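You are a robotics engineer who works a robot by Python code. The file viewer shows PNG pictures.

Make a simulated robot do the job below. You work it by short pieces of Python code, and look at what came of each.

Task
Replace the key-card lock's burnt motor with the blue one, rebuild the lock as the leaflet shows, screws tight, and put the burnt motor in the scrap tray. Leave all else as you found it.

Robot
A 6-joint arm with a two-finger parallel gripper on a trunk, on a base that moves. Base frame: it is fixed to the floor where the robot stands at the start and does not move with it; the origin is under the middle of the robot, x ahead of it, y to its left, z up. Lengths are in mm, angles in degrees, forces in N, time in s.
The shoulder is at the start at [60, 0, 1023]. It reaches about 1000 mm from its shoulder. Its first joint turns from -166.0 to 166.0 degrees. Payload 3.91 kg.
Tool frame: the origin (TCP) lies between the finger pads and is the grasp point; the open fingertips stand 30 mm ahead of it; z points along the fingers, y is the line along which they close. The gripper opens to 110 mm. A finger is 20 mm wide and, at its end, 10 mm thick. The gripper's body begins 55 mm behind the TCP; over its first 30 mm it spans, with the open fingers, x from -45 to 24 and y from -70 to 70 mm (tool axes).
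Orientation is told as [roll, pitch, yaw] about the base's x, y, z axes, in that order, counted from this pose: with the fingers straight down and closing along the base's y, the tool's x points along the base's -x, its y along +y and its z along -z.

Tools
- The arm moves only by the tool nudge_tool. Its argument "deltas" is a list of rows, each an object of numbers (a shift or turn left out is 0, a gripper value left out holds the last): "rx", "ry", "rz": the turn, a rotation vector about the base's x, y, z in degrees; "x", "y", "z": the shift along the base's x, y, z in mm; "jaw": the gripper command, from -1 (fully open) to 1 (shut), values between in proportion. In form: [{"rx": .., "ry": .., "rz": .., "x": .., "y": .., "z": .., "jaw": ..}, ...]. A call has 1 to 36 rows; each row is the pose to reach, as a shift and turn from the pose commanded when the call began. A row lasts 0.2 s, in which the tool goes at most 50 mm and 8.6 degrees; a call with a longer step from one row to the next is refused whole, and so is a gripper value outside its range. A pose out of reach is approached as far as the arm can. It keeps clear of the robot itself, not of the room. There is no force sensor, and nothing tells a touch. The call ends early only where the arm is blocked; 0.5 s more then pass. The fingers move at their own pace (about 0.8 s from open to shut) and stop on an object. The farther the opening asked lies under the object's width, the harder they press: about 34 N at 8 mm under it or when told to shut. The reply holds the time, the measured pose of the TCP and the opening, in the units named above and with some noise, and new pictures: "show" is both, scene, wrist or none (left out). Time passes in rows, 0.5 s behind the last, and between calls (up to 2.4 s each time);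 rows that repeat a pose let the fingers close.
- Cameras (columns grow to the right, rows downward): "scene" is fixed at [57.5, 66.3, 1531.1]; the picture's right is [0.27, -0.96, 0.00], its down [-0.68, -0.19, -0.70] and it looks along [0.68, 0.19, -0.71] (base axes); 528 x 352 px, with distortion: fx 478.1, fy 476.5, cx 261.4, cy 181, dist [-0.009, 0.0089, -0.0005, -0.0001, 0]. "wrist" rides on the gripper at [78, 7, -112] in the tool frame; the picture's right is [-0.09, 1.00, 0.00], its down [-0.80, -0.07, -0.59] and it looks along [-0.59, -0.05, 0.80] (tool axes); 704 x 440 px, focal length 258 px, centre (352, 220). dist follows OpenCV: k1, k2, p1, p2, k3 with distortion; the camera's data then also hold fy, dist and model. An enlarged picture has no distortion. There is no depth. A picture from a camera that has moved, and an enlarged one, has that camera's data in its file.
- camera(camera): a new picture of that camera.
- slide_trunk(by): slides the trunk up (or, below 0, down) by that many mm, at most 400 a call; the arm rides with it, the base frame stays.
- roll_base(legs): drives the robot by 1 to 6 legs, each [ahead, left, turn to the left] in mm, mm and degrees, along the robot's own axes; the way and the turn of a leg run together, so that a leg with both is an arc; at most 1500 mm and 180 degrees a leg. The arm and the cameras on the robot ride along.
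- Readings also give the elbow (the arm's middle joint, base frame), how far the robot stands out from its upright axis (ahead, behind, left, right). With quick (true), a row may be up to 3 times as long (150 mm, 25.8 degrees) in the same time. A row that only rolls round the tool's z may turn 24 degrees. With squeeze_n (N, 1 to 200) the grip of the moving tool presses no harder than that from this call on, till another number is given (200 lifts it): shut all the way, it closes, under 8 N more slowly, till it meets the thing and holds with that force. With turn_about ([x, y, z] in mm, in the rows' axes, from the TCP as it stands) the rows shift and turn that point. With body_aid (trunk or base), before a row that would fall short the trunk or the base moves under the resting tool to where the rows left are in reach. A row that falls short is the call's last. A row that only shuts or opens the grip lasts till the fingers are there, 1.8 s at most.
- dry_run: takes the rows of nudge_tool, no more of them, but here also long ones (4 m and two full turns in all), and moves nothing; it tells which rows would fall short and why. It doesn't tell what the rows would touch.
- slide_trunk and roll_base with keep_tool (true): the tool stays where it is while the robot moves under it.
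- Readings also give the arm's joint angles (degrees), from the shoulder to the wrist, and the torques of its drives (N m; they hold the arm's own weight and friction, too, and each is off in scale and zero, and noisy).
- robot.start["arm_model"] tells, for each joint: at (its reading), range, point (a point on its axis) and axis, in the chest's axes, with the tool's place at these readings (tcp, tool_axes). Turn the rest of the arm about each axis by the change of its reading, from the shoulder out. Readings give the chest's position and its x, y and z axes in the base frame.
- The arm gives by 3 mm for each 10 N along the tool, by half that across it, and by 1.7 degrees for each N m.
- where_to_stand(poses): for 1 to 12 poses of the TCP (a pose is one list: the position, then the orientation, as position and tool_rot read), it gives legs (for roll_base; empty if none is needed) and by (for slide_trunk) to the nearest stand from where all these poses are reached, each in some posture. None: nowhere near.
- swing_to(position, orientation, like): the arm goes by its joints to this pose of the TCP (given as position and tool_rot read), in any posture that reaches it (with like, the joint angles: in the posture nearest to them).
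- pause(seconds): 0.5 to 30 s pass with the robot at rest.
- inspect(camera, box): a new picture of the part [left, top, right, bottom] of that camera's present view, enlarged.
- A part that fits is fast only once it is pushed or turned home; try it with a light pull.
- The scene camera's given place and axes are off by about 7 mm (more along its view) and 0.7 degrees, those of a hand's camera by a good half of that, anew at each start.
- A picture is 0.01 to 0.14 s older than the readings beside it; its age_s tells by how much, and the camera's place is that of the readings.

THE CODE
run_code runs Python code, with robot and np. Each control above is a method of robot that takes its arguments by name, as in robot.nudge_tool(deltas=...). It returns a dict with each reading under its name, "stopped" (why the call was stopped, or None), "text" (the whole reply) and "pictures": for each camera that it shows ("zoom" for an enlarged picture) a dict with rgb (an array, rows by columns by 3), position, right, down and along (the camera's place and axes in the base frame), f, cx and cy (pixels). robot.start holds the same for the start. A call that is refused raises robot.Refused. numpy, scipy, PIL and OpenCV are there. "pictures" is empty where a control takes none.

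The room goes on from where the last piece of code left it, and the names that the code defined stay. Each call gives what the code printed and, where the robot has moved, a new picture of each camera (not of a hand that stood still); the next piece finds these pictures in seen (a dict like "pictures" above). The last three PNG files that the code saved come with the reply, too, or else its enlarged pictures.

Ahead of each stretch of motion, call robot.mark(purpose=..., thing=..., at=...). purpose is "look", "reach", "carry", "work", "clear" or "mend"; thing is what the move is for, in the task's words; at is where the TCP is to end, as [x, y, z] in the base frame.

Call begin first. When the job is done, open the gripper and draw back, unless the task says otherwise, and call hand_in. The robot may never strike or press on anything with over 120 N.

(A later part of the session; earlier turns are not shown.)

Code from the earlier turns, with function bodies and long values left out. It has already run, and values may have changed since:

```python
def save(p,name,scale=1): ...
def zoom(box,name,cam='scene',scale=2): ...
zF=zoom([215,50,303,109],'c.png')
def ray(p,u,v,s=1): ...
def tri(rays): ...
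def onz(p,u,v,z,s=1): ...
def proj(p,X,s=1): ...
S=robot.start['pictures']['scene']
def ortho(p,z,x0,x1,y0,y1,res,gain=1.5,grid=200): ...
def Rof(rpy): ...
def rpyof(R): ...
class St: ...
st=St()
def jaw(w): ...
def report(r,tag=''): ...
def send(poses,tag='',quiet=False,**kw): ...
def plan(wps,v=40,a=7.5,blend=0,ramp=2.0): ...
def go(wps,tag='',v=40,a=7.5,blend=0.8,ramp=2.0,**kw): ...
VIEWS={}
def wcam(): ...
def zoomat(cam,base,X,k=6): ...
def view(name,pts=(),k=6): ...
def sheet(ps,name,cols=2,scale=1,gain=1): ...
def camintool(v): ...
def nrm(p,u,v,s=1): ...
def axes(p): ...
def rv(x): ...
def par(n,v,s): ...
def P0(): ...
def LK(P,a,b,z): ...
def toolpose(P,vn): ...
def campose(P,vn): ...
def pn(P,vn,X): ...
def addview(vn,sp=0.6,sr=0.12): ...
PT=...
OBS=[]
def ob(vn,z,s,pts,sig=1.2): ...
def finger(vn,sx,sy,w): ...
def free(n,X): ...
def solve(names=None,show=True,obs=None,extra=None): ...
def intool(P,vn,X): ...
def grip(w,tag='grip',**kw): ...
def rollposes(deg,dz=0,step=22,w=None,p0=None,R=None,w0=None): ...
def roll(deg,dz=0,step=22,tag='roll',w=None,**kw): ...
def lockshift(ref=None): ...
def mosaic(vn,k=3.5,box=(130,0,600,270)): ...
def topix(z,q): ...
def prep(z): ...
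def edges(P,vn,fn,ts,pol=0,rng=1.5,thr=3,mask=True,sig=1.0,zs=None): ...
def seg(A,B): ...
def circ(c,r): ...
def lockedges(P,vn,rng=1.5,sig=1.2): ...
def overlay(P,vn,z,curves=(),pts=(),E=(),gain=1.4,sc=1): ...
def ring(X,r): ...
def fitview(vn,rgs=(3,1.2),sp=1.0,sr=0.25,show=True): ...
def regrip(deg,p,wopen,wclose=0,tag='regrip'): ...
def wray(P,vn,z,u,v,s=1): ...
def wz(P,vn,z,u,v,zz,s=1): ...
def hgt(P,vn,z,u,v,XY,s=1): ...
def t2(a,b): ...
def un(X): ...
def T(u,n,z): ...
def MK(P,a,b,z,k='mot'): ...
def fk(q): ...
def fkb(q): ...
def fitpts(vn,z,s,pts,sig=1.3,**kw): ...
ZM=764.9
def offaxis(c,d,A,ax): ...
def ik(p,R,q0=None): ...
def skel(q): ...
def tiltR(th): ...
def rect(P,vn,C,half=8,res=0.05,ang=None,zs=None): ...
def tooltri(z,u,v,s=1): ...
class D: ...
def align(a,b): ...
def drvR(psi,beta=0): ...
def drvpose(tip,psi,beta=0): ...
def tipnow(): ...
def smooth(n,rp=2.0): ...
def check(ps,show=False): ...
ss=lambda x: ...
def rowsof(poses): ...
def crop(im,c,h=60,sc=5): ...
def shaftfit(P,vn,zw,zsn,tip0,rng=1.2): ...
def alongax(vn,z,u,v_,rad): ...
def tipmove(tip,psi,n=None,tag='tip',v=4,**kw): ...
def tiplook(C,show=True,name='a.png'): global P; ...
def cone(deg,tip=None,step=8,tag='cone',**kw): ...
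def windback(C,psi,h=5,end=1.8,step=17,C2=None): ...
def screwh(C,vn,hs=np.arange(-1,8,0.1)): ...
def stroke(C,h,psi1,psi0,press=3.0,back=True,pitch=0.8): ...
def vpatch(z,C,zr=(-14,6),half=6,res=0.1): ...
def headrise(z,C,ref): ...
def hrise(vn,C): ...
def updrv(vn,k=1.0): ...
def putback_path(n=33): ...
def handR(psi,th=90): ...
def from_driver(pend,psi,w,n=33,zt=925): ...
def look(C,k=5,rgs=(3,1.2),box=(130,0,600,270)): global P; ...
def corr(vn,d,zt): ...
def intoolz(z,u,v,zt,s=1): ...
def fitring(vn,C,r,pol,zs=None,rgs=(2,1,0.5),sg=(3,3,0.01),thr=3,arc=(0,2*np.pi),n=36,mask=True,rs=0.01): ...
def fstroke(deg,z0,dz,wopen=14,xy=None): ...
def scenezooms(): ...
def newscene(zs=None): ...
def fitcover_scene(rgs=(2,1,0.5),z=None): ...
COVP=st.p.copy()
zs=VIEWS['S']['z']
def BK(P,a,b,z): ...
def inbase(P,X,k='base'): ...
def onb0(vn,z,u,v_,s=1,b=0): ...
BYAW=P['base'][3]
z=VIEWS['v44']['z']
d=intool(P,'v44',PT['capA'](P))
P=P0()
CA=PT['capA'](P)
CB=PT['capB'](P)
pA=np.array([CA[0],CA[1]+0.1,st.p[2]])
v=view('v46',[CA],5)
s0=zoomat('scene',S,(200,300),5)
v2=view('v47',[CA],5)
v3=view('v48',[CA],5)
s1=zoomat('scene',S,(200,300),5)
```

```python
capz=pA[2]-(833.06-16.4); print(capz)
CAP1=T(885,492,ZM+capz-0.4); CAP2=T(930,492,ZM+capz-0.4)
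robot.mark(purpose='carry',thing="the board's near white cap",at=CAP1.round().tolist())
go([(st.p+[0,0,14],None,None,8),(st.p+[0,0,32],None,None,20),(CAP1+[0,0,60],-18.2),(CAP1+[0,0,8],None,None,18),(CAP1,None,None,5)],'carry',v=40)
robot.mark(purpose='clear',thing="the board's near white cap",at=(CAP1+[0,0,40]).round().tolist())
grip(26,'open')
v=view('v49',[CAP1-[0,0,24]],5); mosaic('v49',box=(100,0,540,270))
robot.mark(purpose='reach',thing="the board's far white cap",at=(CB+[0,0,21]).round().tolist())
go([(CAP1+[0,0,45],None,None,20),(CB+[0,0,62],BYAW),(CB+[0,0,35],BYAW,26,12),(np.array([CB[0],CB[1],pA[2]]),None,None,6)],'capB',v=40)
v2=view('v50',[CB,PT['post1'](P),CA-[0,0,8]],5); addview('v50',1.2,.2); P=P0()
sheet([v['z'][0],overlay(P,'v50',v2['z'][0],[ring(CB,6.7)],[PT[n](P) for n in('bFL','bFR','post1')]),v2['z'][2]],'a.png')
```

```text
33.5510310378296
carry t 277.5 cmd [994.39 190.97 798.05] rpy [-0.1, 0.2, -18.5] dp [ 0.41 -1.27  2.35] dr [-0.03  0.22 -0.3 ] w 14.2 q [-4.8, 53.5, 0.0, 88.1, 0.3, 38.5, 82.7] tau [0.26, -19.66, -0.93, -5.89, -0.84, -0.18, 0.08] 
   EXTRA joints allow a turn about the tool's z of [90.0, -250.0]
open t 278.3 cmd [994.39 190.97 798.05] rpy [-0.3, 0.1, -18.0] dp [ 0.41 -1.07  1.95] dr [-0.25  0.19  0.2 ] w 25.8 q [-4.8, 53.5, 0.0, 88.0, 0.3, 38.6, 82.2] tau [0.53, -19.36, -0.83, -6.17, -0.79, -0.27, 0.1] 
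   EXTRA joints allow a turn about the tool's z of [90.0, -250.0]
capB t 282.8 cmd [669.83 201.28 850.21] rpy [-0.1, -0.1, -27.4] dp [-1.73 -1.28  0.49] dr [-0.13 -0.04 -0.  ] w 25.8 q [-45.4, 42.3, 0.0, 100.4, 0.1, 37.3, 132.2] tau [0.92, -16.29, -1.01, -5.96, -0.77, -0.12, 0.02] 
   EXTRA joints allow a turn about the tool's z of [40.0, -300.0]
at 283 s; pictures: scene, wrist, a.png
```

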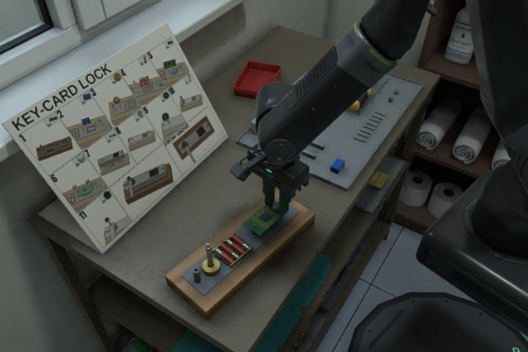

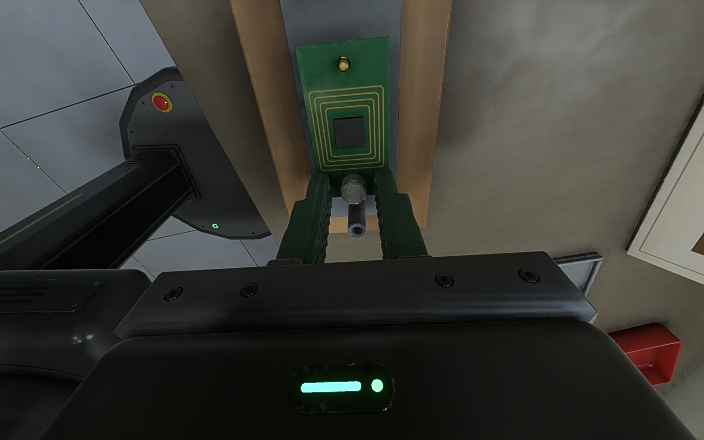

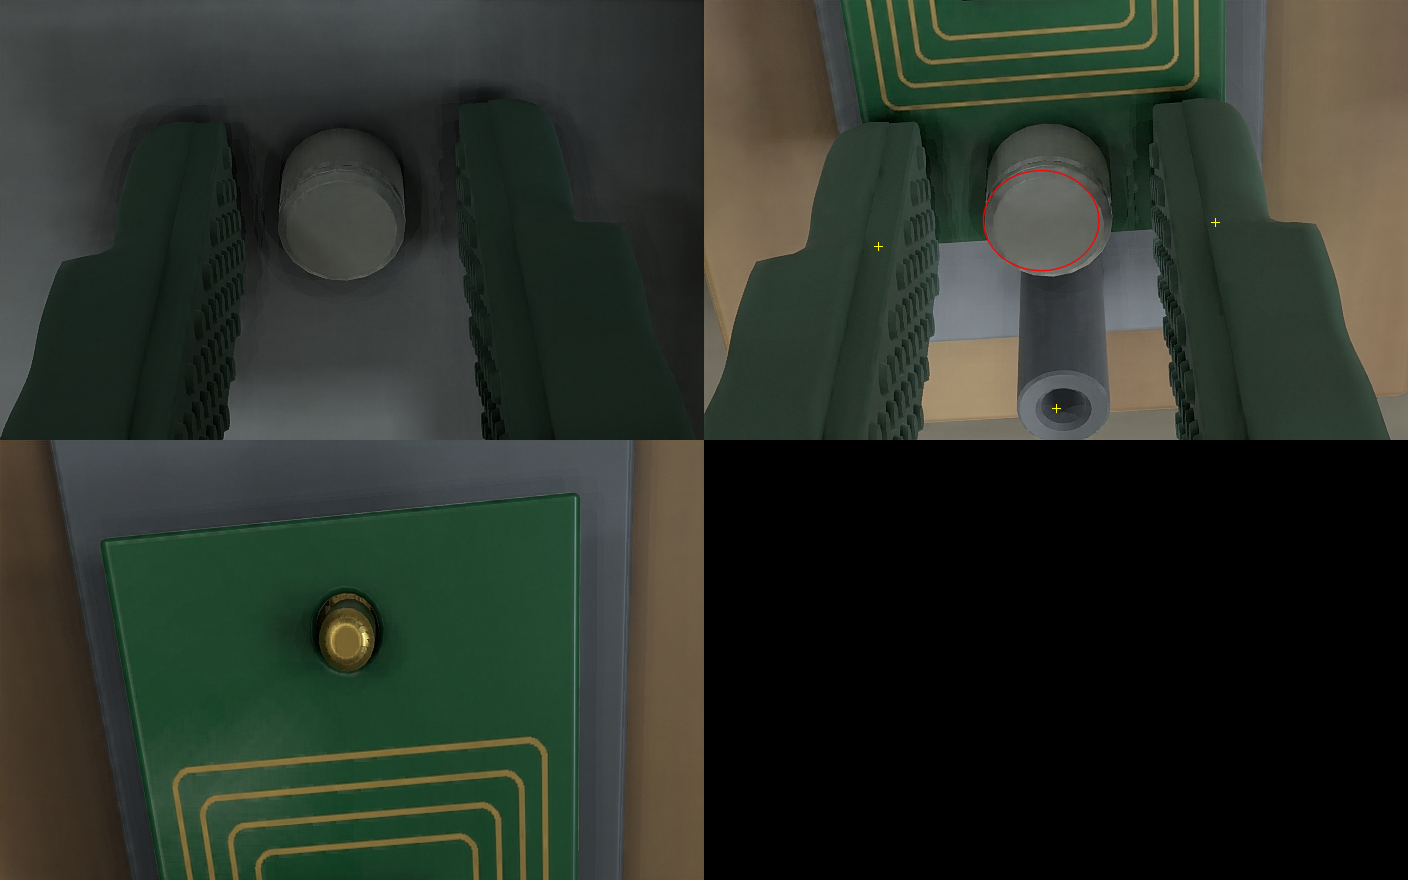

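```python
mosaic('v50',box=(180,0,540,270))
robot.mark(purpose='work',thing="the board's far white cap",at=(st.p+[0,0,6]).round().tolist())
send([(st.p+[0.1,0.3,0],st.R,0)],'grip')
go([(st.p+[0,0,5],)],'pull',v=2,ramp=1)
v=view('v51',[CB],5)
assert st.last['position'][2]-st.p[2]>-1.5
robot.mark(purpose='carry',thing="the board's far white cap",at=CAP2.round().tolist())
go([(st.p+[0,0,14],None,None,8),(st.p+[0,0,32],None,None,20),(CAP2+[0,0,55],-18.2),(CAP2+[0,0,8],None,None,18),(CAP2,None,None,5)],'carry',v=40)
robot.mark(purpose='clear',thing="the board's far white cap",at=(CAP2+[0,0,40]).round().tolist())
grip(26,'open')
v2=view('v52',[CAP2-[0,0,24]],5); mosaic('v52',box=(100,0,540,270))
newscene(); zs=VIEWS['S']['z']
sheet([v['z'][0],v2['z'][0],zs[0],zs[4]],'a.png',gain=1.3)
```

```text
grip t 283.5 cmd [669.93 201.58 850.21] rpy [-0.2, -0.2, -27.4] dp [-1.63 -1.08  0.99] dr [-0.27 -0.09 -0.  ] w 14.1 q [-45.4, 42.3, 0.0, 100.2, 0.2, 37.6, 132.1] tau [0.5, -16.0, -0.85, -5.01, -0.77, -0.22, 0.08] 
   EXTRA joints allow a turn about the tool's z of [40.0, -300.0]
pull t 284.6 cmd [669.93 201.58 855.21] rpy [-0.3, -0.1, -27.3] dp [ 0.07 -0.38  1.79] dr [-0.31  0.05  0.1 ] w 14.1 q [-45.3, 41.8, 0.0, 100.0, 0.2, 38.4, 132.0] tau [0.6, -16.49, -0.82, -6.49, -0.99, -0.63, 0.13] 
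   EXTRA joints allow a turn about the tool's z of [40.0, -300.0]
carry t 289.5 cmd [1037.14  176.91  798.05] rpy [0.0, 0.0, -18.3] dp [-1.14 -1.01  1.65] dr [ 0.   0.  -0.1] w 14.1 q [0.3, 54.3, 0.0, 85.7, 0.1, 39.9, 77.5] tau [0.12, -20.22, -0.96, -6.07, -0.9, -0.21, 0.08] 
   EXTRA joints allow a turn about the tool's z of [90.0, -250.0]
open t 290.3 cmd [1037.14  176.91  798.05] rpy [0.0, 0.0, -18.3] dp [-0.54 -0.71  1.65] dr [ 0.   0.  -0.1] w 25.9 q [0.2, 54.4, 0.0, 85.7, 0.1, 39.9, 77.6] tau [0.68, -19.61, -0.94, -6.17, -0.8, -0.32, 0.07] 
   EXTRA joints allow a turn about the tool's z of [90.0, -250.0]
at 290 s; pictures: scene, wrist, a.png
```

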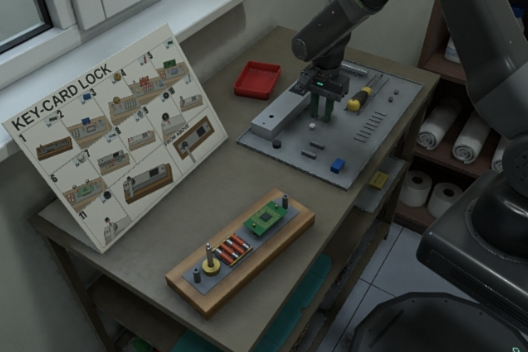

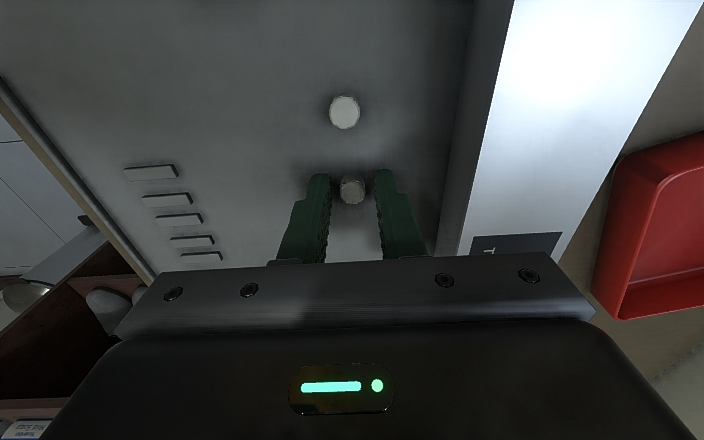

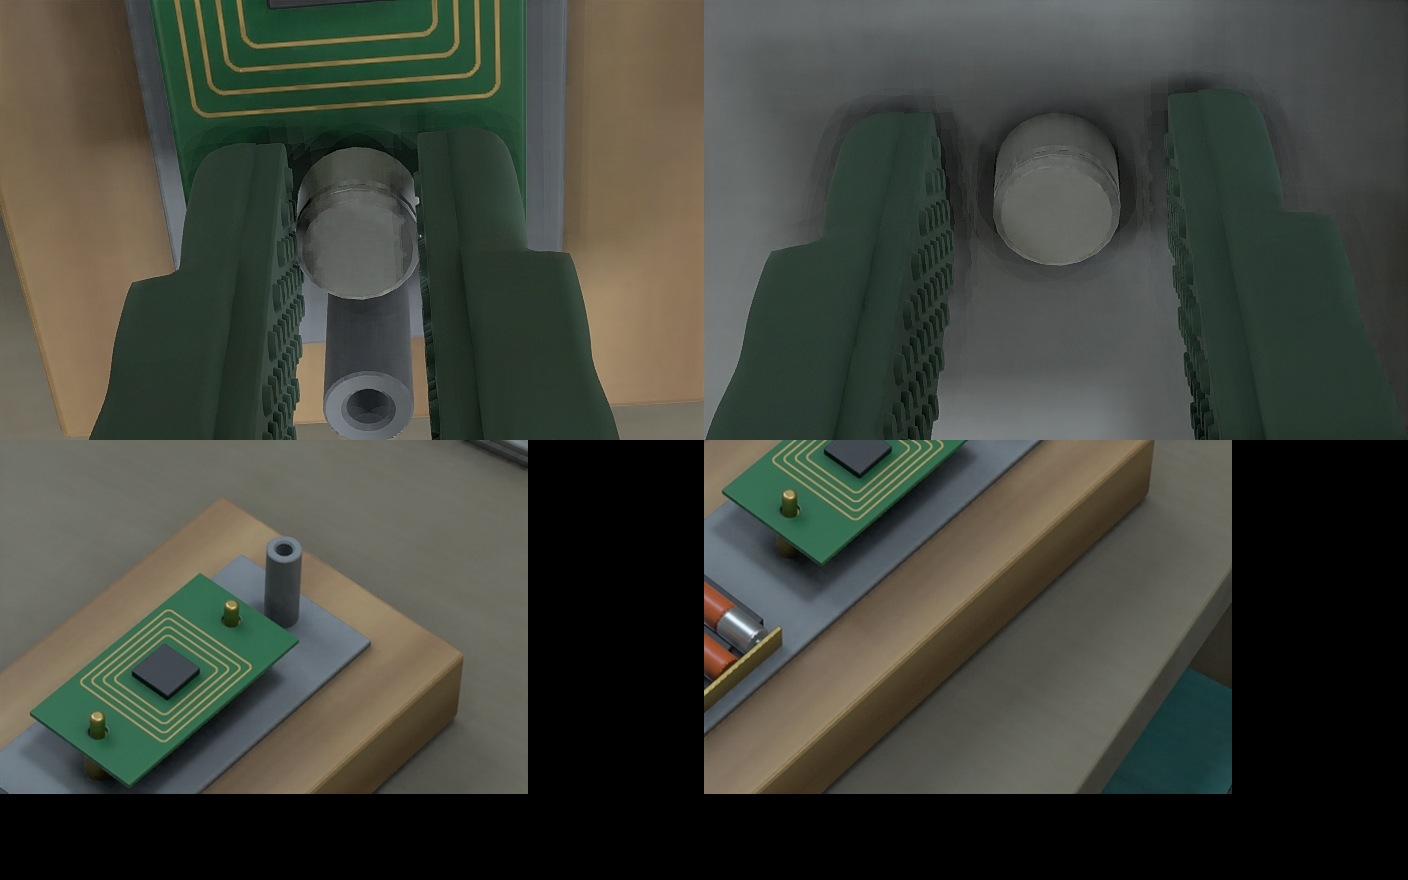

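```python
BC=BK(P,145.2,0,-16.4)
robot.mark(purpose='reach',thing="the board",at=(BC+[0,0,24]).round().tolist())
go([(CAP2+[0,0,45],None,None,20),(BC+[0,0,72],BYAW,56),(BC+[0,0,42],BYAW,56,12),(BC+[0,0,24],None,54,6)],'board',v=40)
v=view('v53',[BK(P,113.3,0,-10),BK(P,177,0,-10)],5); mosaic('v53',box=(180,0,540,270)); addview('v53',1.2,.2); P=P0()
sheet([overlay(P,'v53',v['z'][0],[ring(BK(P,113.3,0,-16.4),3.5)],[PT[n](P) for n in('bNL','bNR')]),overlay(P,'v53',v['z'][1],[ring(BK(P,177,0,-16.4),3.5)],[PT[n](P) for n in('bFL','bFR','post1')])],'a.png')
```

```text
board t 295.5 cmd [641.55 215.73 840.66] rpy [0.0, 0.0, -27.2] dp [-0.25 -1.33  1.04] dr [0.  0.  0.2] w 54.2 q [-48.5, 45.0, 0.0, 97.3, 0.0, 37.7, 135.3] tau [0.74, -17.05, -0.93, -5.68, -0.79, -0.24, 0.04] 
   EXTRA joints allow a turn about the tool's z of [30.0, -300.0]
at 295 s; pictures: scene, wrist, a.png
```

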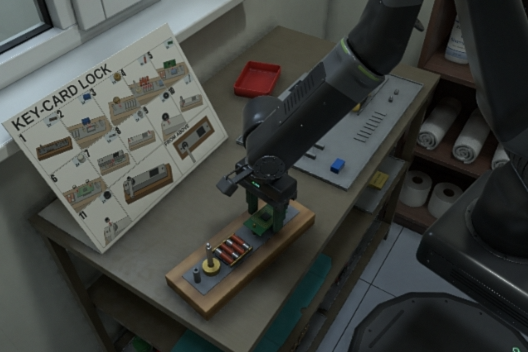

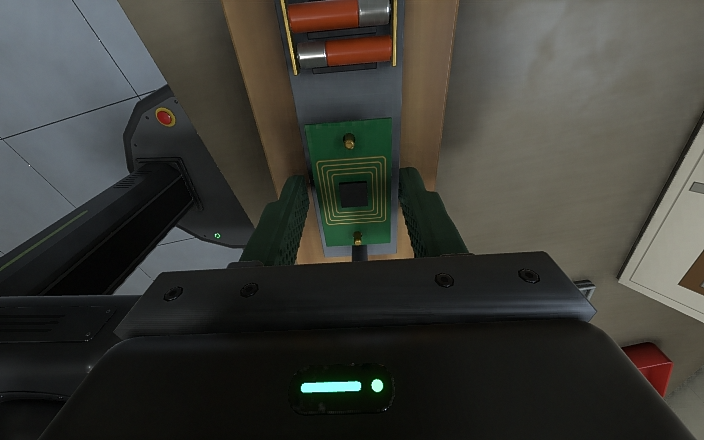

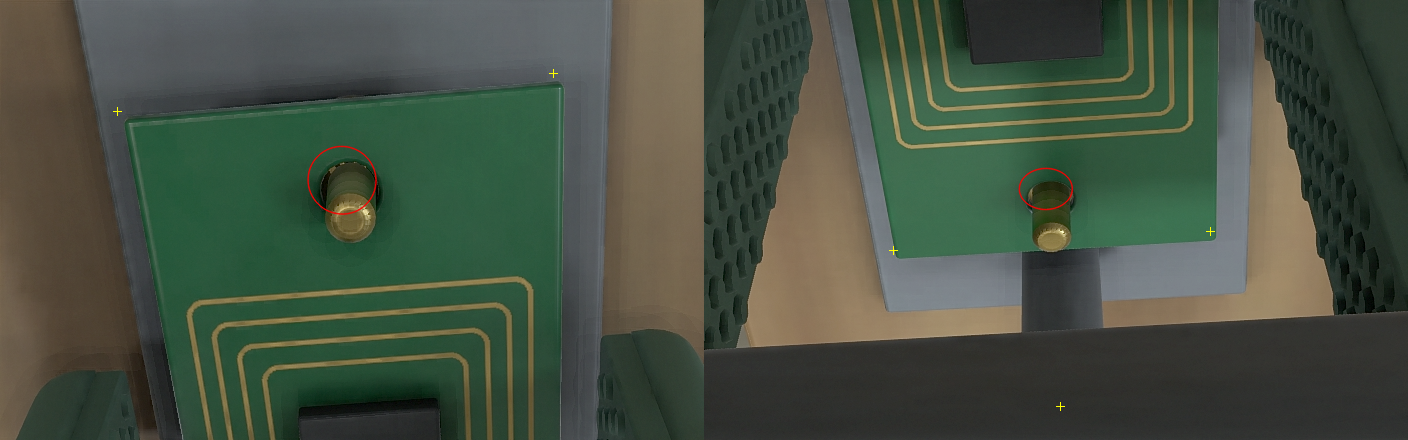

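```python
par('pin',[113.3,177,-8.5],[2,2,3]); PT['pinA']=lambda P:BK(P,P['pin'][0],0,P['pin'][2]); PT['pinB']=lambda P:BK(P,P['pin'][1],0,P['pin'][2])
z=VIEWS['v53']['z']; ob('v53',z[0],1,dict(pinA=(350.5,219),bNR=(126,122),bNL=(564,86)),1.2); ob('v53',z[1],1,dict(pinB=(348,239),bFR=(193,258),bFL=(512,239),pFR=(183,311),pFL=(541,292)),1.2)
z=VIEWS['v50']['z']; ob('v50',z[2],1,dict(pinA=(345.5,201),bNR=(102,103),bNL=(579,54)),1.2); ob('v50',z[0],1,dict(post1=(360,406),capB=(344,223)),1.5)
ob('S',zs[0],1,dict(pinA=(97,277),pinB=(231.5,164.5)),0.8)
P=solve(['base','postz','plz','pl','bd','capA','capB','pin','v_v44','v_v50','v_v53'],True,OBS,[])
d=intool(P,'v53',BK(P,P['bd'][0],P['bd'][1],P['bd'][2])); print(d)
pB=st.p+st.R@np.array([0,d[1]*0.8,0])
send([(pB,st.R,48),(pB,st.R,0)],'grip',quiet=True,squeeze_n=18); grip(0)
v=view('v54',[BK(P,113.3,0,-10),BK(P,177,0,-10)],5)
robot.mark(purpose='carry',thing="the board",at=T(812.5,447,801).round().tolist())
go([(st.p+[0,0,5],)],'lift',v=2,ramp=1)
v2=view('v55',[BK(P,113.3,0,-6),BK(P,177,0,-6)],5)
sheet(v['z']+v2['z'],'a.png',gain=1.3)
```

```text
base [512.78 282.64 833.06 -27.39] +- [0.33 0.19 0.   0.07]
postz [-2.06] +- [0.44]
plz [-36.89] +- [0.67]
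pl [-45.15 215.97  29.2 ] +- [0.52 0.55 0.17]
bd [145.36   0.01 -16.66  40.81  21.8 ] +- [0.29 0.08 0.5  0.14 0.08]
capA [113.36   0.14  -3.95] +- [0.45 0.21 0.78]
capB [176.99   0.01  -4.07] +- [0.48 0.16 0.71]
pin [113.44 177.65  -9.08] +- [0.27 0.37 0.51]
v_v44 [-0.56 -1.15  0.27  0.03  0.08 -0.02] +- [0.39 0.31 0.61 0.18 0.18 0.12]
v_v50 [-0.7  -0.66  0.37 -0.05 -0.02  0.05] +- [0.35 0.21 0.49 0.19 0.19 0.1 ]
v_v53 [-1.12 -0.12 -0.82  0.02 -0.04  0.18] +- [0.33 0.21 0.48 0.15 0.16 0.09]
rms 0.4181474051956342 []
[-1.18  0.77 23.44]
grip t 297.2 cmd [641.83 216.28 840.66] rpy [0.0, -0.1, -27.2] dp [-0.73 -1.48  0.54] dr [-0.05 -0.09  0.2 ] w 43.0 q [-48.4, 45.0, 0.0, 97.2, 0.0, 37.8, 135.4] tau [0.34, -16.72, -0.92, -6.25, -0.73, -0.35, 0.05] 
   EXTRA joints allow a turn about the tool's z of [30.0, -300.0]
lift t 298.2 cmd [641.83 216.28 845.66] rpy [0.0, 0.0, -27.2] dp [-1.03 -1.88  2.04] dr [0.  0.  0.2] w 43.0 q [-48.3, 44.3, 0.0, 97.2, 0.0, 38.4, 135.2] tau [0.64, -16.74, -0.78, -5.77, -0.79, -0.26, 0.06] 
   EXTRA joints allow a turn about the tool's z of [30.0, -300.0]
at 298 s; pictures: scene, wrist, a.png
```

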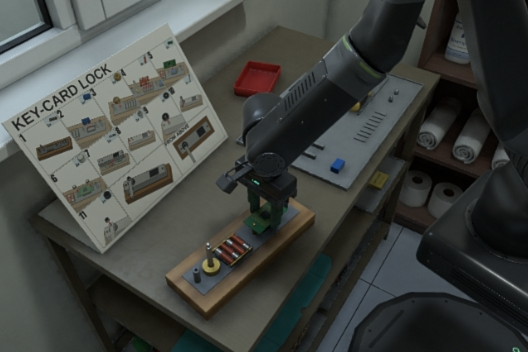

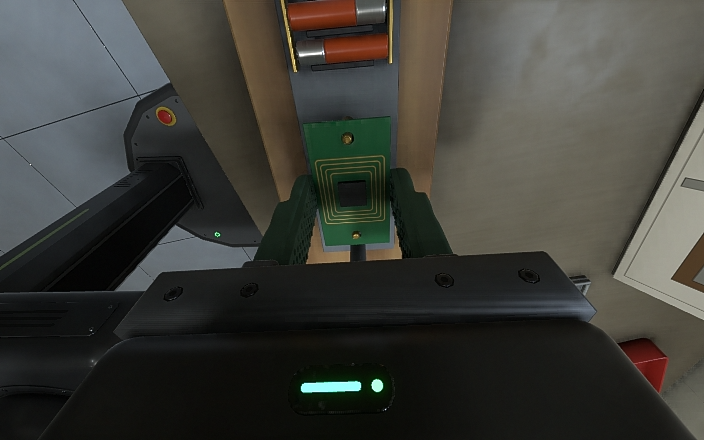

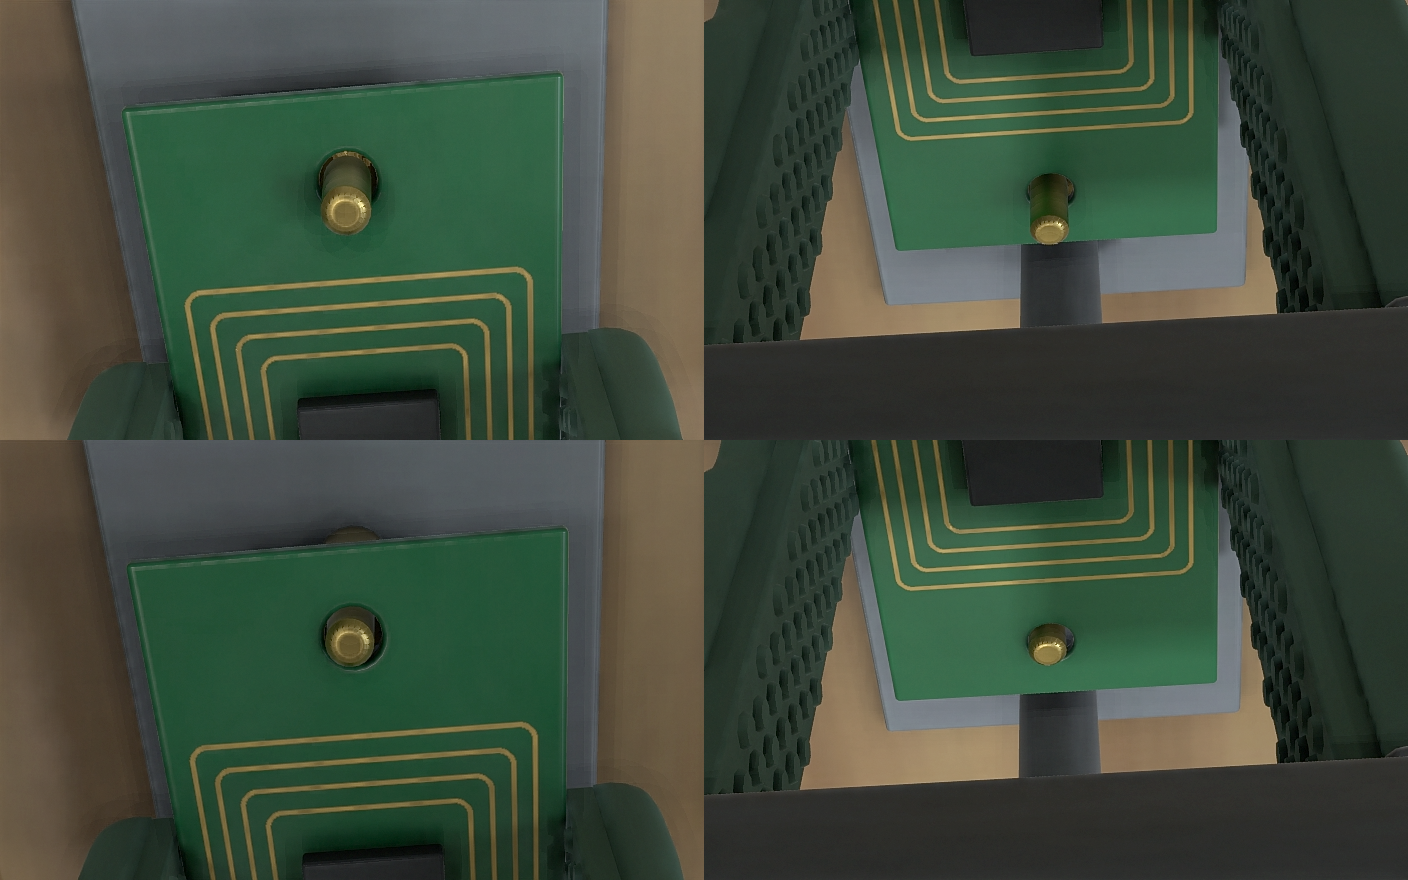

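```python
print(un(P['p_blkA_top_nn']),un(P['p_blkB_top_nf']))
BRDP=T(811,447.5,775.6+25.0)
go([(st.p+[0,0,9],None,None,4),(st.p+[0,0,36],None,None,18),(BRDP+[0,0,60],-18.2),(BRDP+[0,0,7],None,None,16)],'carry',v=35)
zz=robot.inspect(camera='scene',box=[280,120,346,172])['pictures']['zoom']
newscene(); zs=VIEWS['S']['z']; v=view('v56',[BRDP-[0,0,20]],2.5)
sheet([zz,v['z'][0]],'a.png',gain=1.4); save(zs[0],'b.png',2)
```

```text
[787.92 429.45 775.87] [828.01 465.67 775.33]
carry t 302.1 cmd [910.2  171.81 807.6 ] rpy [-0.1, 0.0, -18.3] dp [ 2.1  -0.31  3.2 ] dr [-0.09  0.03 -0.1 ] w 43.0 q [-13.2, 48.6, 0.0, 98.5, 0.2, 32.9, 90.9] tau [0.73, -17.58, -0.81, -4.96, -0.68, -0.17, 0.05] 
   EXTRA joints allow a turn about the tool's z of [80.0, -260.0]
at 302 s; pictures: scene, wrist, a.png, b.png
```

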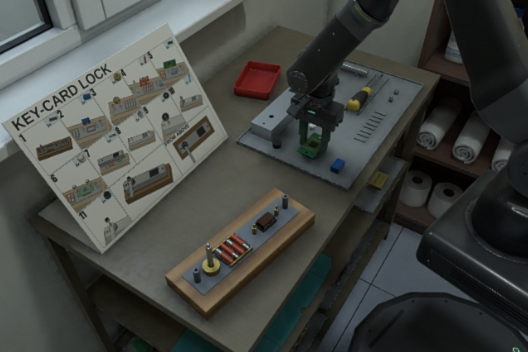

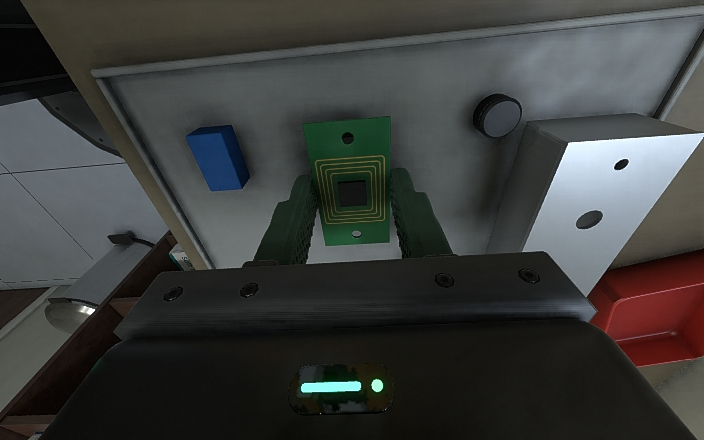

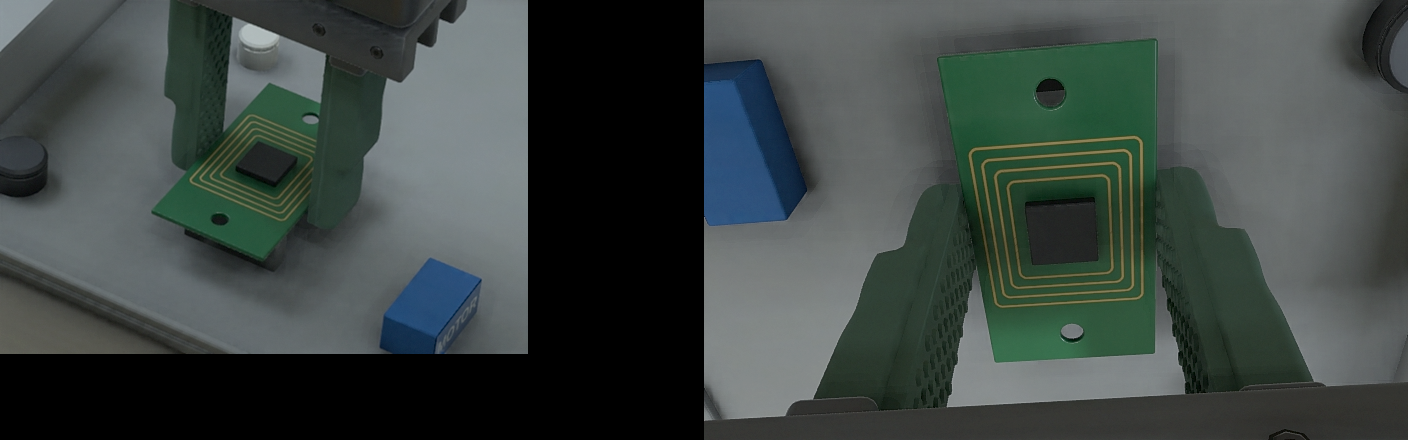

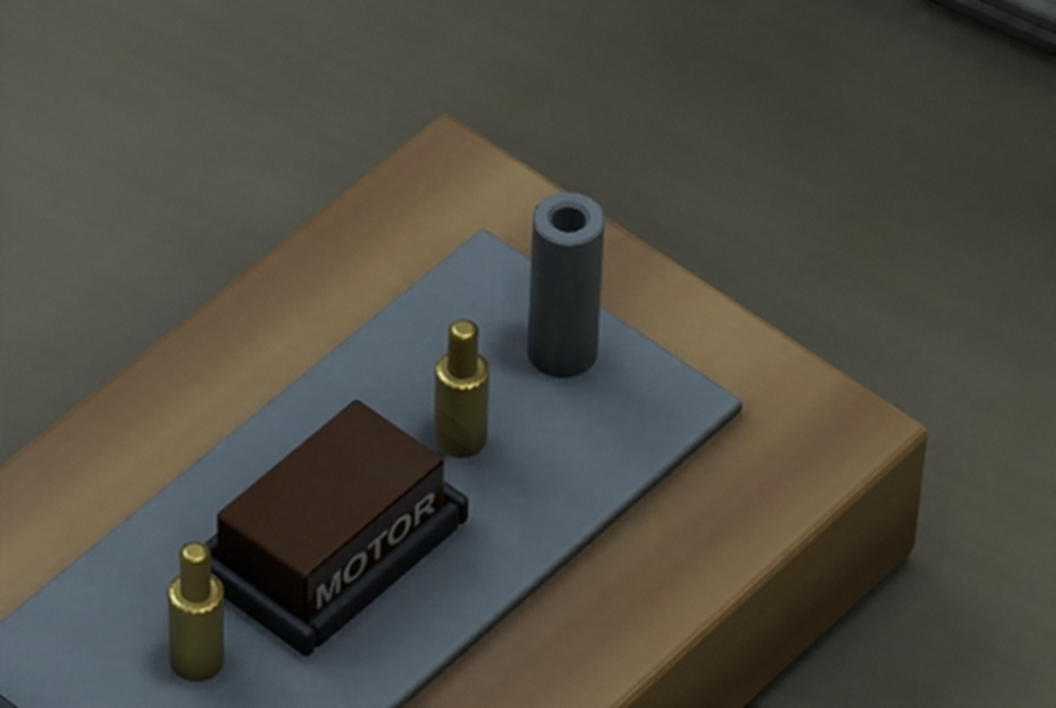

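```python
go([(BRDP+[0,0,-0.6],)],'down',v=3,ramp=1); BRDP=st.p.copy()
v=view('v57',[BRDP-[0,0,20]],2.5)
robot.mark(purpose='clear',thing="the board",at=(BRDP+[0,0,40]).round().tolist())
grip(55,'open',squeeze_n=200)
v2=view('v58',[BRDP-[0,0,20]],2.5); mosaic('v58',box=(150,60,540,270))
zmt=onb0('S',zs[0],(356+305)/2,(400+573)/2,2); print(zmt,[inbase(P,wz(P,'S',zs[0],*uv,833.06+zmt[2],2)) for uv in ((356,400),(443,457),(305,573),(218,513))])
MC=BK(P,145.4,0,-21.3)
robot.mark(purpose='reach',thing="the burnt motor",at=(MC+[0,0,22]).round().tolist())
go([(BRDP+[0,0,50],None,None,20),(MC+[0,0,78],BYAW,36),(MC+[0,0,42],BYAW,32,12),(MC+[0,0,23],None,30,6)],'motor',v=40)
v3=view('v59',[MC,PT['pinA'](P),PT['pinB'](P)],5); addview('v59',1.2,.2); P=P0()
sheet([v['z'][0],v2['z'][0],overlay(P,'v59',v3['z'][0],[],[BK(P,145.4+a,b,-21.3) for a in(-16.8,16.8) for b in(-9.8,9.8)]+[PT['pinA'](P),PT['pinB'](P)]),overlay(P,'v59',v3['z'][1],[],[PT['pinA'](P)])],'a.png',gain=1.1)
```

```text
down t 303.0 cmd [910.2  171.81 800.  ] rpy [0.0, 0.0, -18.3] dp [ 2.4  -0.71  2.9 ] dr [ 0.   0.  -0.1] w 43.0 q [-13.3, 49.4, 0.0, 98.7, 0.1, 31.9, 91.1] tau [0.08, -16.43, -0.81, -4.19, -0.57, -0.18, 0.07] 
   EXTRA joints allow a turn about the tool's z of [80.0, -260.0]
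open t 303.9 cmd [910.2  171.81 800.  ] rpy [-0.1, -0.1, -18.3] dp [ 0.2  -2.81  2.5 ] dr [-0.13 -0.06 -0.1 ] w 55.0 q [-13.3, 49.5, 0.0, 98.8, 0.0, 31.8, 91.2] tau [0.74, -17.34, -0.73, -4.96, -0.59, -0.31, 0.04] 
   EXTRA joints allow a turn about the tool's z of [80.0, -260.0]
[145.28   0.   -20.51] [array([161.8 ,   9.4 , -20.51]), array([162.31,  -9.26, -20.51]), array([129.21,  -9.15, -20.51]), array([128.87,   9.61, -20.51])]
motor t 308.2 cmd [641.87 215.74 834.76] rpy [0.0, 0.0, -27.5] dp [-0.77 -0.54  0.34] dr [ 0.   0.  -0.1] w 30.3 q [-48.4, 45.8, 0.0, 97.3, -0.1, 36.8, 135.6] tau [0.25, -17.5, -0.69, -5.46, -0.86, -0.31, 0.12] 
   EXTRA joints allow a turn about the tool's z of [30.0, -300.0]
at 308 s; pictures: scene, wrist, a.png
```

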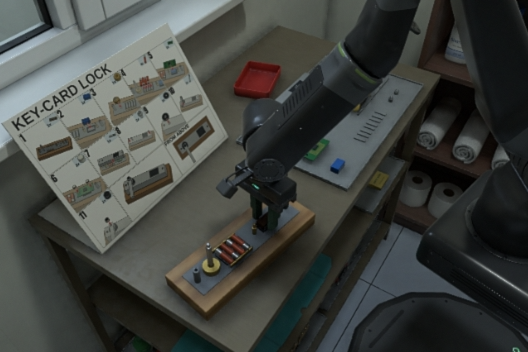

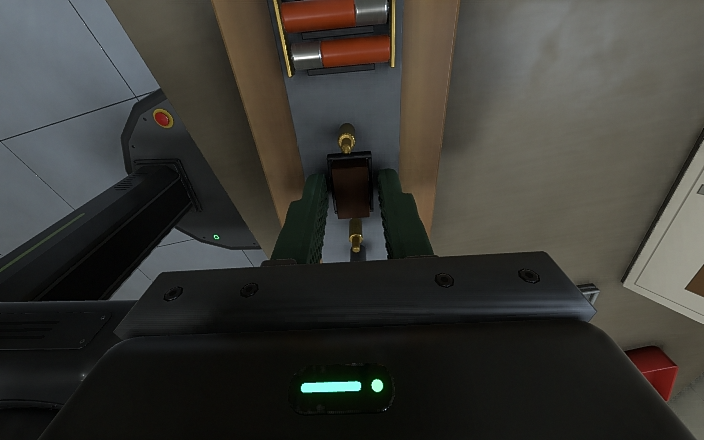

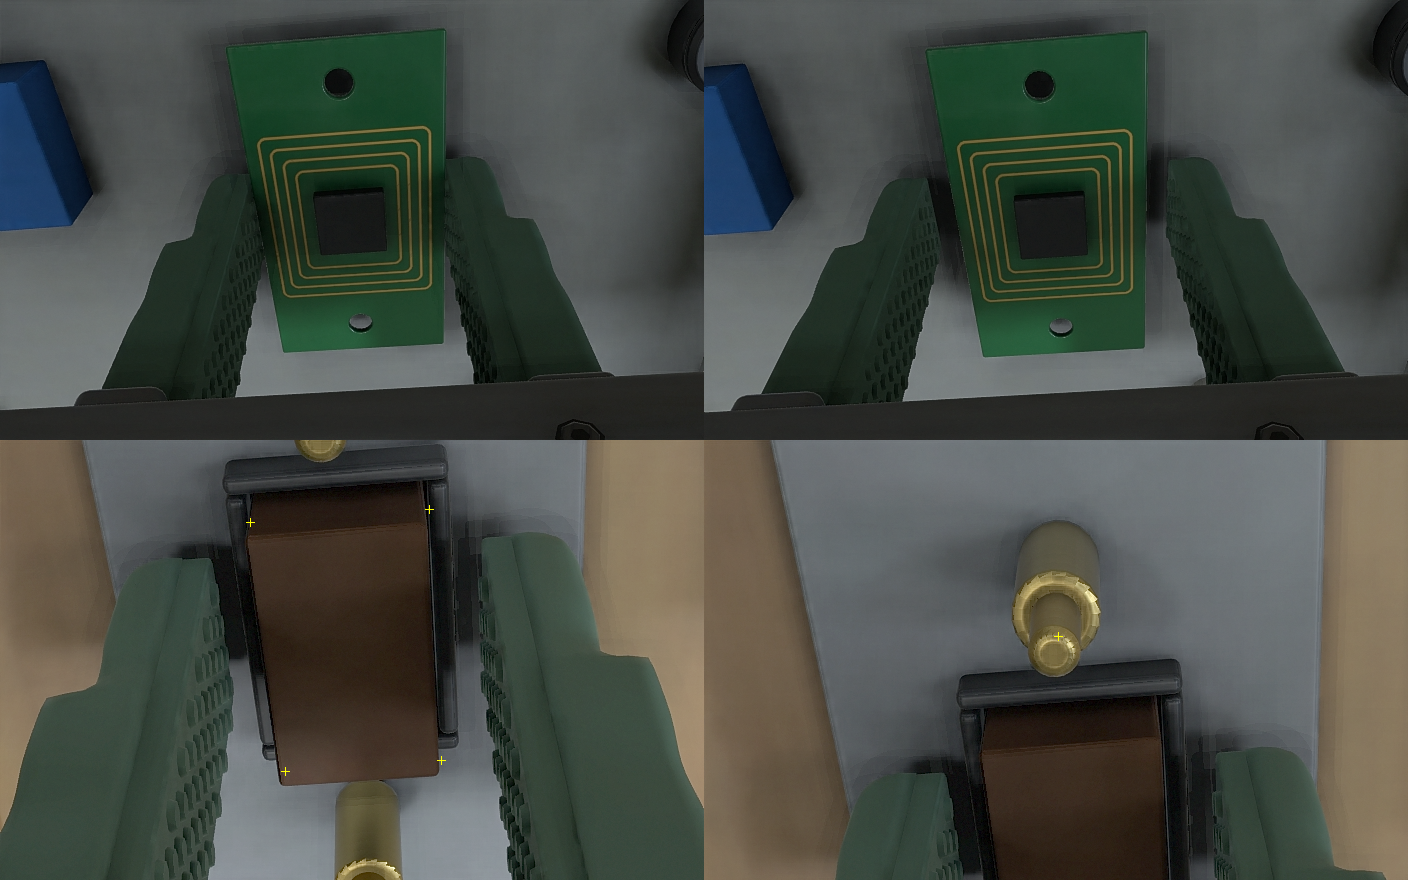

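```python
par('msk',[145.4,0,-21,16.8,9.7],[2,1,2,1,1])
for n,(a,b) in dict(kNL=(-1,1),kNR=(-1,-1),kFL=(1,1),kFR=(1,-1)).items(): PT[n]=lambda P,a=a,b=b:BK(P,P['msk'][0]+a*P['msk'][3],P['msk'][1]+b*P['msk'][4],P['msk'][2])
z=VIEWS['v59']['z']; ob('v59',z[0],1,dict(kNR=(247,96),kNL=(426,84),kFR=(281,346),kFL=(439,336)),1.5); ob('v59',z[1],1,dict(pinA=(350,215)),1.2)
ob('S',zs[0],2,dict(kFL=(356,399),kFR=(444,457),kNR=(305,574),kNL=(217,513),pinA=(196,550),pinB=(463,328)),1.2)
P=solve(['base','postz','plz','pl','bd','capA','capB','pin','msk','v_v44','v_v50','v_v53','v_v59'],['base','pin','msk','v_v59'],OBS,[])
d=intool(P,'v59',BK(P,*P['msk'][:3])); print(d)
tb=hgt(P,'S',zF,630,606,wz(P,'S',zF,630,606,761.5,2),2); tt=hgt(P,'S',zF,632,508,tb,2); print(tb,tt)
TR=np.array([wz(P,'S',zF,*uv,tt[2],2) for uv in ((226,438),(642,510),(792,186),(402,128))]); print(TR,TR.mean(0))
robot.mark(purpose='work',thing="the burnt motor",at=(st.p+[0,0,8]).round().tolist())
grip(0); v=view('v60',[MC],5)
go([(st.p+[0,0,5.5],)],'pull',v=2,ramp=1)
v2=view('v61',[MC],5); sheet([v['z'][0],v2['z'][0]],'a.png',gain=1.4)
```

```text
base [512.75 282.63 833.06 -27.4 ] +- [0.32 0.18 0.   0.06]
pin [113.55 177.51  -8.78] +- [0.26 0.35 0.47]
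msk [145.22   0.06 -20.29  16.89   9.77] +- [0.36 0.16 0.58 0.14 0.1 ]
v_v59 [-0.92  1.01 -0.63 -0.04 -0.02  0.04] +- [0.4  0.31 0.85 0.2  0.2  0.16]
rms 0.4846792342977021 []
[-1.07 -0.44 21.36]
[1085.65  328.71  761.5 ] [1085.71  328.45  787.88]
[[1088.07  423.46  787.88]
 [1085.55  326.12  787.88]
 [1222.85  325.37  787.88]
 [1223.44  422.1   787.88]] [1154.98  374.26  787.88]
grip t 309.0 cmd [641.87 215.74 834.76] rpy [0.0, 0.0, -27.5] dp [-0.97 -0.64  0.54] dr [ 0.   0.  -0.1] w 18.6 q [-48.4, 45.8, 0.0, 97.3, -0.1, 36.8, 135.6] tau [0.56, -16.97, -0.96, -5.96, -0.78, -0.3, 0.07] 
   EXTRA joints allow a turn about the tool's z of [30.0, -300.0]
pull t 310.3 cmd [641.87 215.74 840.26] rpy [0.0, 0.0, -27.5] dp [-0.77 -0.54  0.44] dr [ 0.   0.  -0.1] w 18.6 q [-48.4, 44.9, 0.0, 97.4, -0.1, 37.6, 135.6] tau [0.42, -17.4, -1.03, -5.97, -0.81, -0.15, 0.1] 
   EXTRA joints allow a turn about the tool's z of [30.0, -300.0]
at 310 s; pictures: scene, wrist, a.png
```

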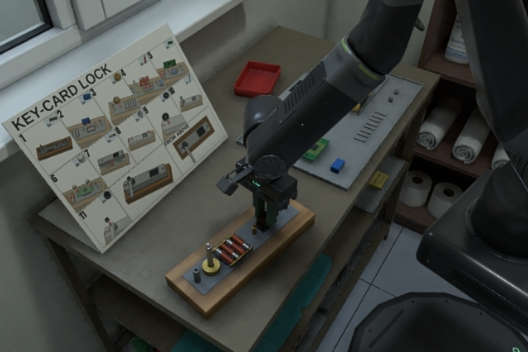

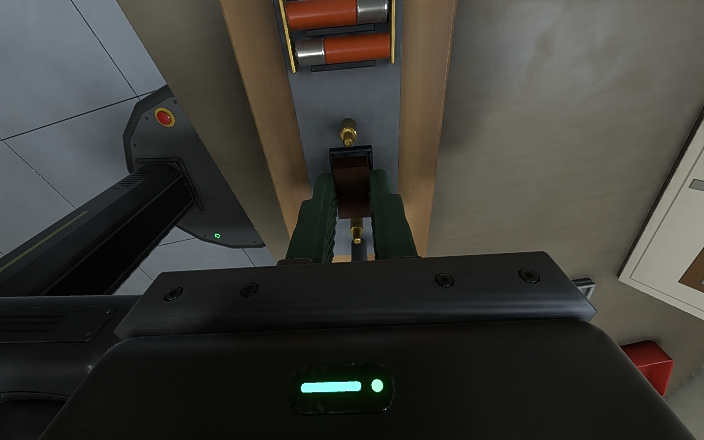

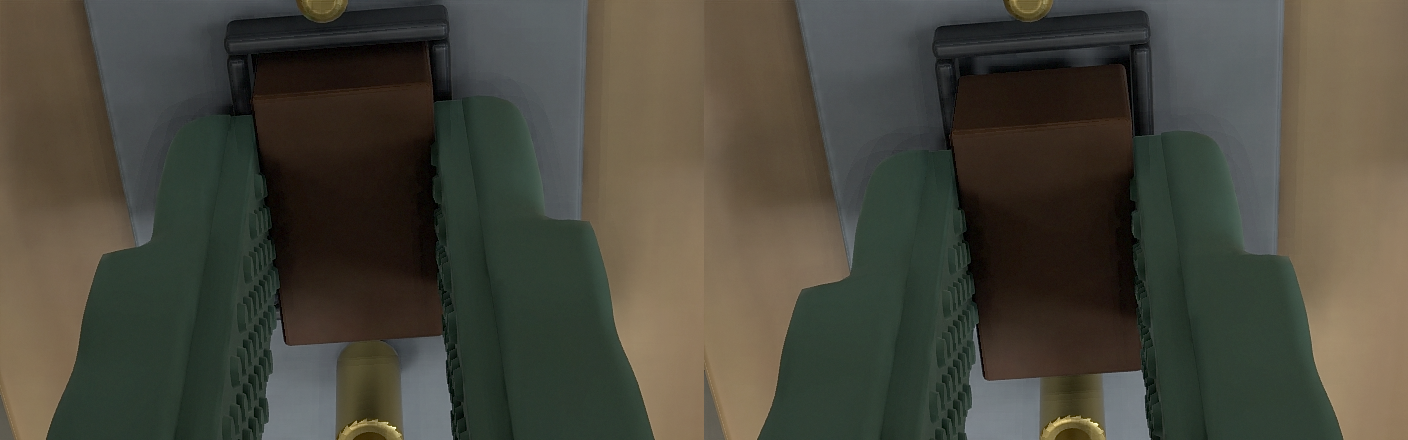

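```python
TRP=np.array([1142,366,764.2+37.2])
robot.mark(purpose='carry',thing="the burnt motor",at=TRP.round().tolist())
ps=plan([(st.p+[0,0,20],None,None,10),(st.p+[0,0,50],None,None,22),(T(900,540,890),-10),(TRP+[0,0,60],0),(TRP+[0,0,8],None,None,16)],v=42,blend=.8)
t=robot.dry_run(deltas=rowsof(ps))['text']; print(t); assert t.startswith('every')
send(ps,'tray')
v=view('v62',[TRP-[0,0,25]],2.5); zz=robot.inspect(camera='scene',box=[225,50,291,102])['pictures']['zoom']
newscene(); zs=VIEWS['S']['z']
sheet([v['z'][0],zz],'a.png',gain=1.4); sheet([zs[0]],'b.png',cols=1,scale=2,gain=1.3)
```

```text
every row is in reach
tray t 316.0 cmd [1142.   366.   809.4] rpy [-0.2, -0.1, -0.1] dp [0.7 0.1 1.5] dr [-0.2 -0.1 -0.1] w 18.6 q [-0.4, 75.4, 0.0, 33.2, -0.2, 71.4, 60.1] tau [0.68, -27.95, -1.08, -10.51, -1.14, -0.35, 0.08] 
   EXTRA joints allow a turn about the tool's z of [110.0, -230.0]
at 316 s; pictures: scene, wrist, a.png, b.png
```

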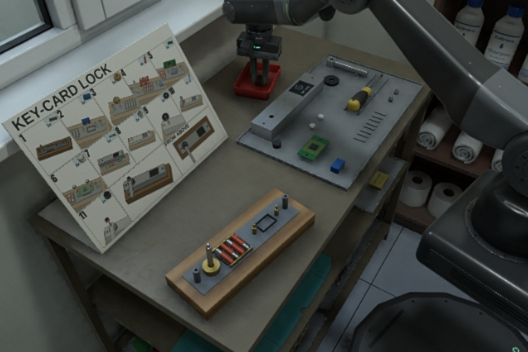

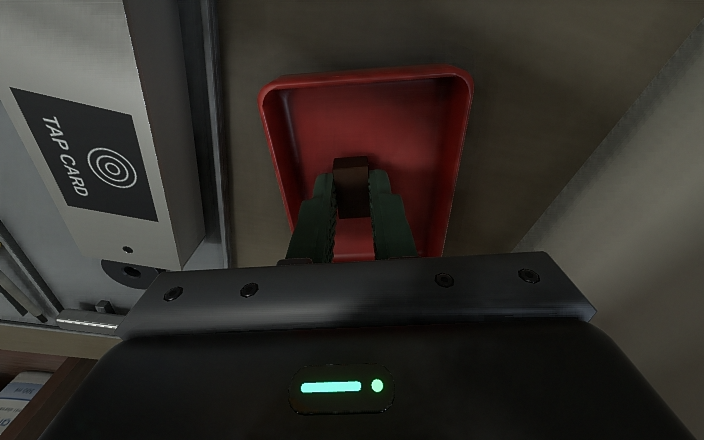

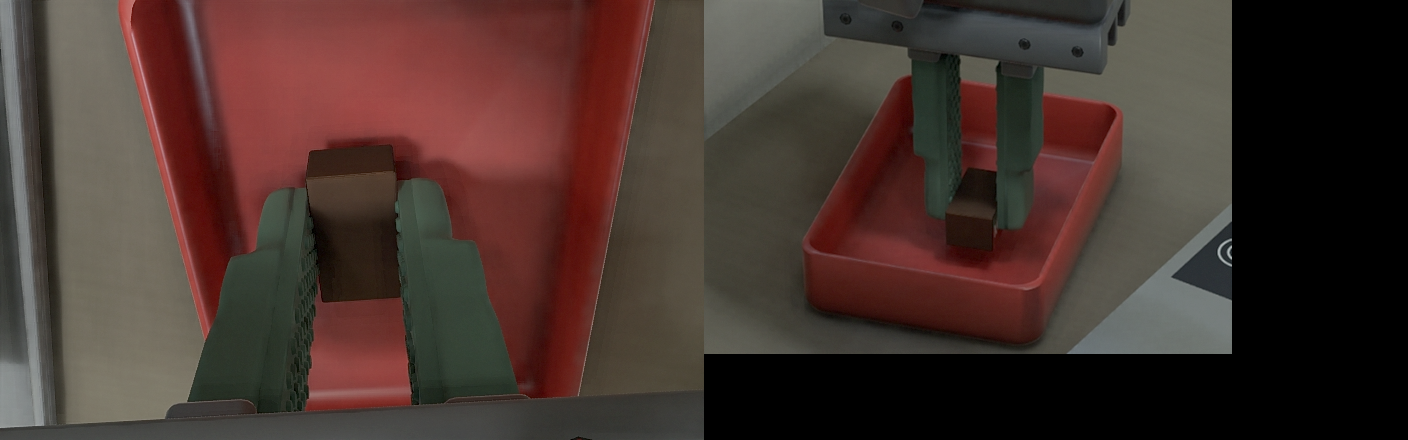

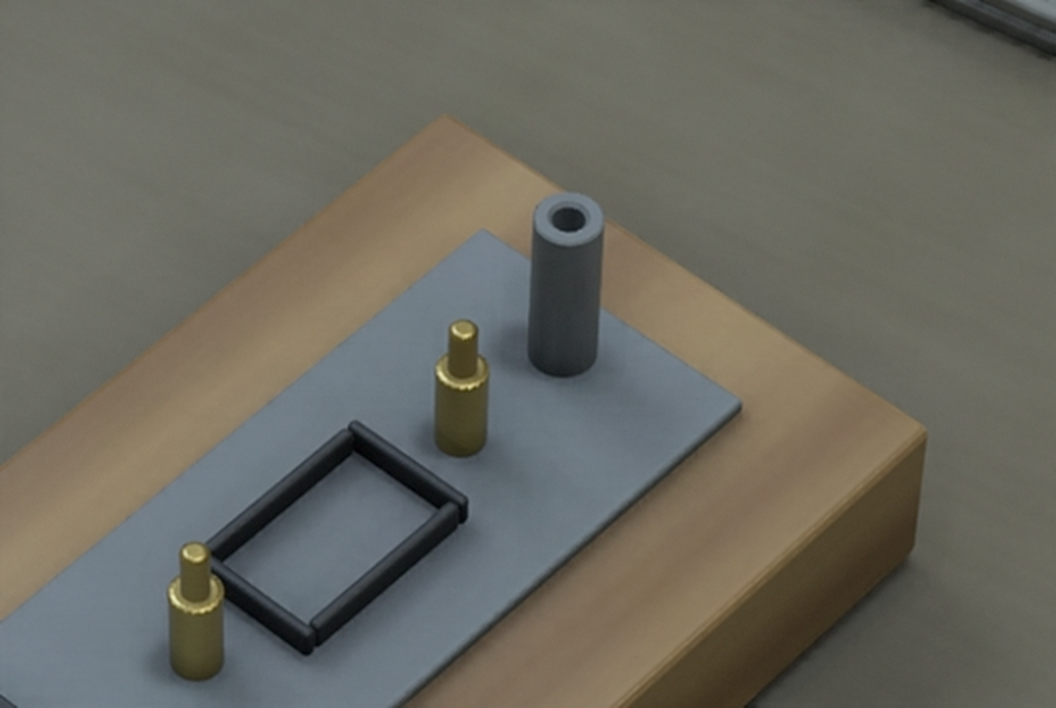

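```python
go([(TRP+[0,0,-0.6],)],'down',v=4,ramp=1)
robot.mark(purpose='clear',thing="the burnt motor",at=(TRP+[0,0,50]).round().tolist())
grip(30,'open'); v=view('v63',[TRP-[0,0,25]],2.5)
MB=P['mot'][:3].copy()
robot.mark(purpose='reach',thing="the blue motor",at=(MB+[0,0,21]).round().tolist())
go([(TRP+[0,0,62],None,None,22),(MB+[0,0,75],-18.1,32),(MB+[0,0,40],None,None,12),(MB+[0,0,21.4],None,30,6)],'blue',v=42)
v2=view('v64',[MB],5); addview('v64',1.2,.2); P=P0()
sheet([v['z'][0],overlay(P,'v64',v2['z'][0],[],[PT[n](P) for n in ('mA','mB','mC','mD')])],'a.png',gain=1.2)
```

```text
down t 317.2 cmd [1142.   366.   800.8] rpy [-0.2, -0.1, -0.1] dp [-1.4  0.5  1.6] dr [-0.2 -0.1 -0.1] w 18.6 q [-0.4, 76.1, 0.0, 33.2, -0.2, 70.8, 60.2] tau [0.69, -27.44, -0.85, -11.2, -1.0, -0.16, 0.05] 
   EXTRA joints allow a turn about the tool's z of [110.0, -230.0]
open t 318.1 cmd [1142.   366.   800.8] rpy [-0.3, -0.1, -0.1] dp [-1.9  0.6  1.9] dr [-0.3 -0.1 -0.1] w 29.8 q [-0.5, 76.1, 0.0, 33.2, -0.2, 70.8, 60.2] tau [0.63, -27.28, -0.75, -10.85, -1.13, -0.21, 0.09] 
   EXTRA joints allow a turn about the tool's z of [110.0, -230.0]
blue t 323.1 cmd [868.41 106.48 801.78] rpy [-0.3, -0.1, -18.2] dp [-0.11 -0.68  2.82] dr [-0.32 -0.   -0.1 ] w 29.8 q [-16.7, 45.3, 0.0, 111.7, 0.1, 23.3, 94.2] tau [0.7, -14.97, -0.9, -3.4, -0.47, -0.38, 0.07] 
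   EXTRA joints allow a turn about the tool's z of [80.0, -260.0]
at 323 s; pictures: scene, wrist, a.png
```

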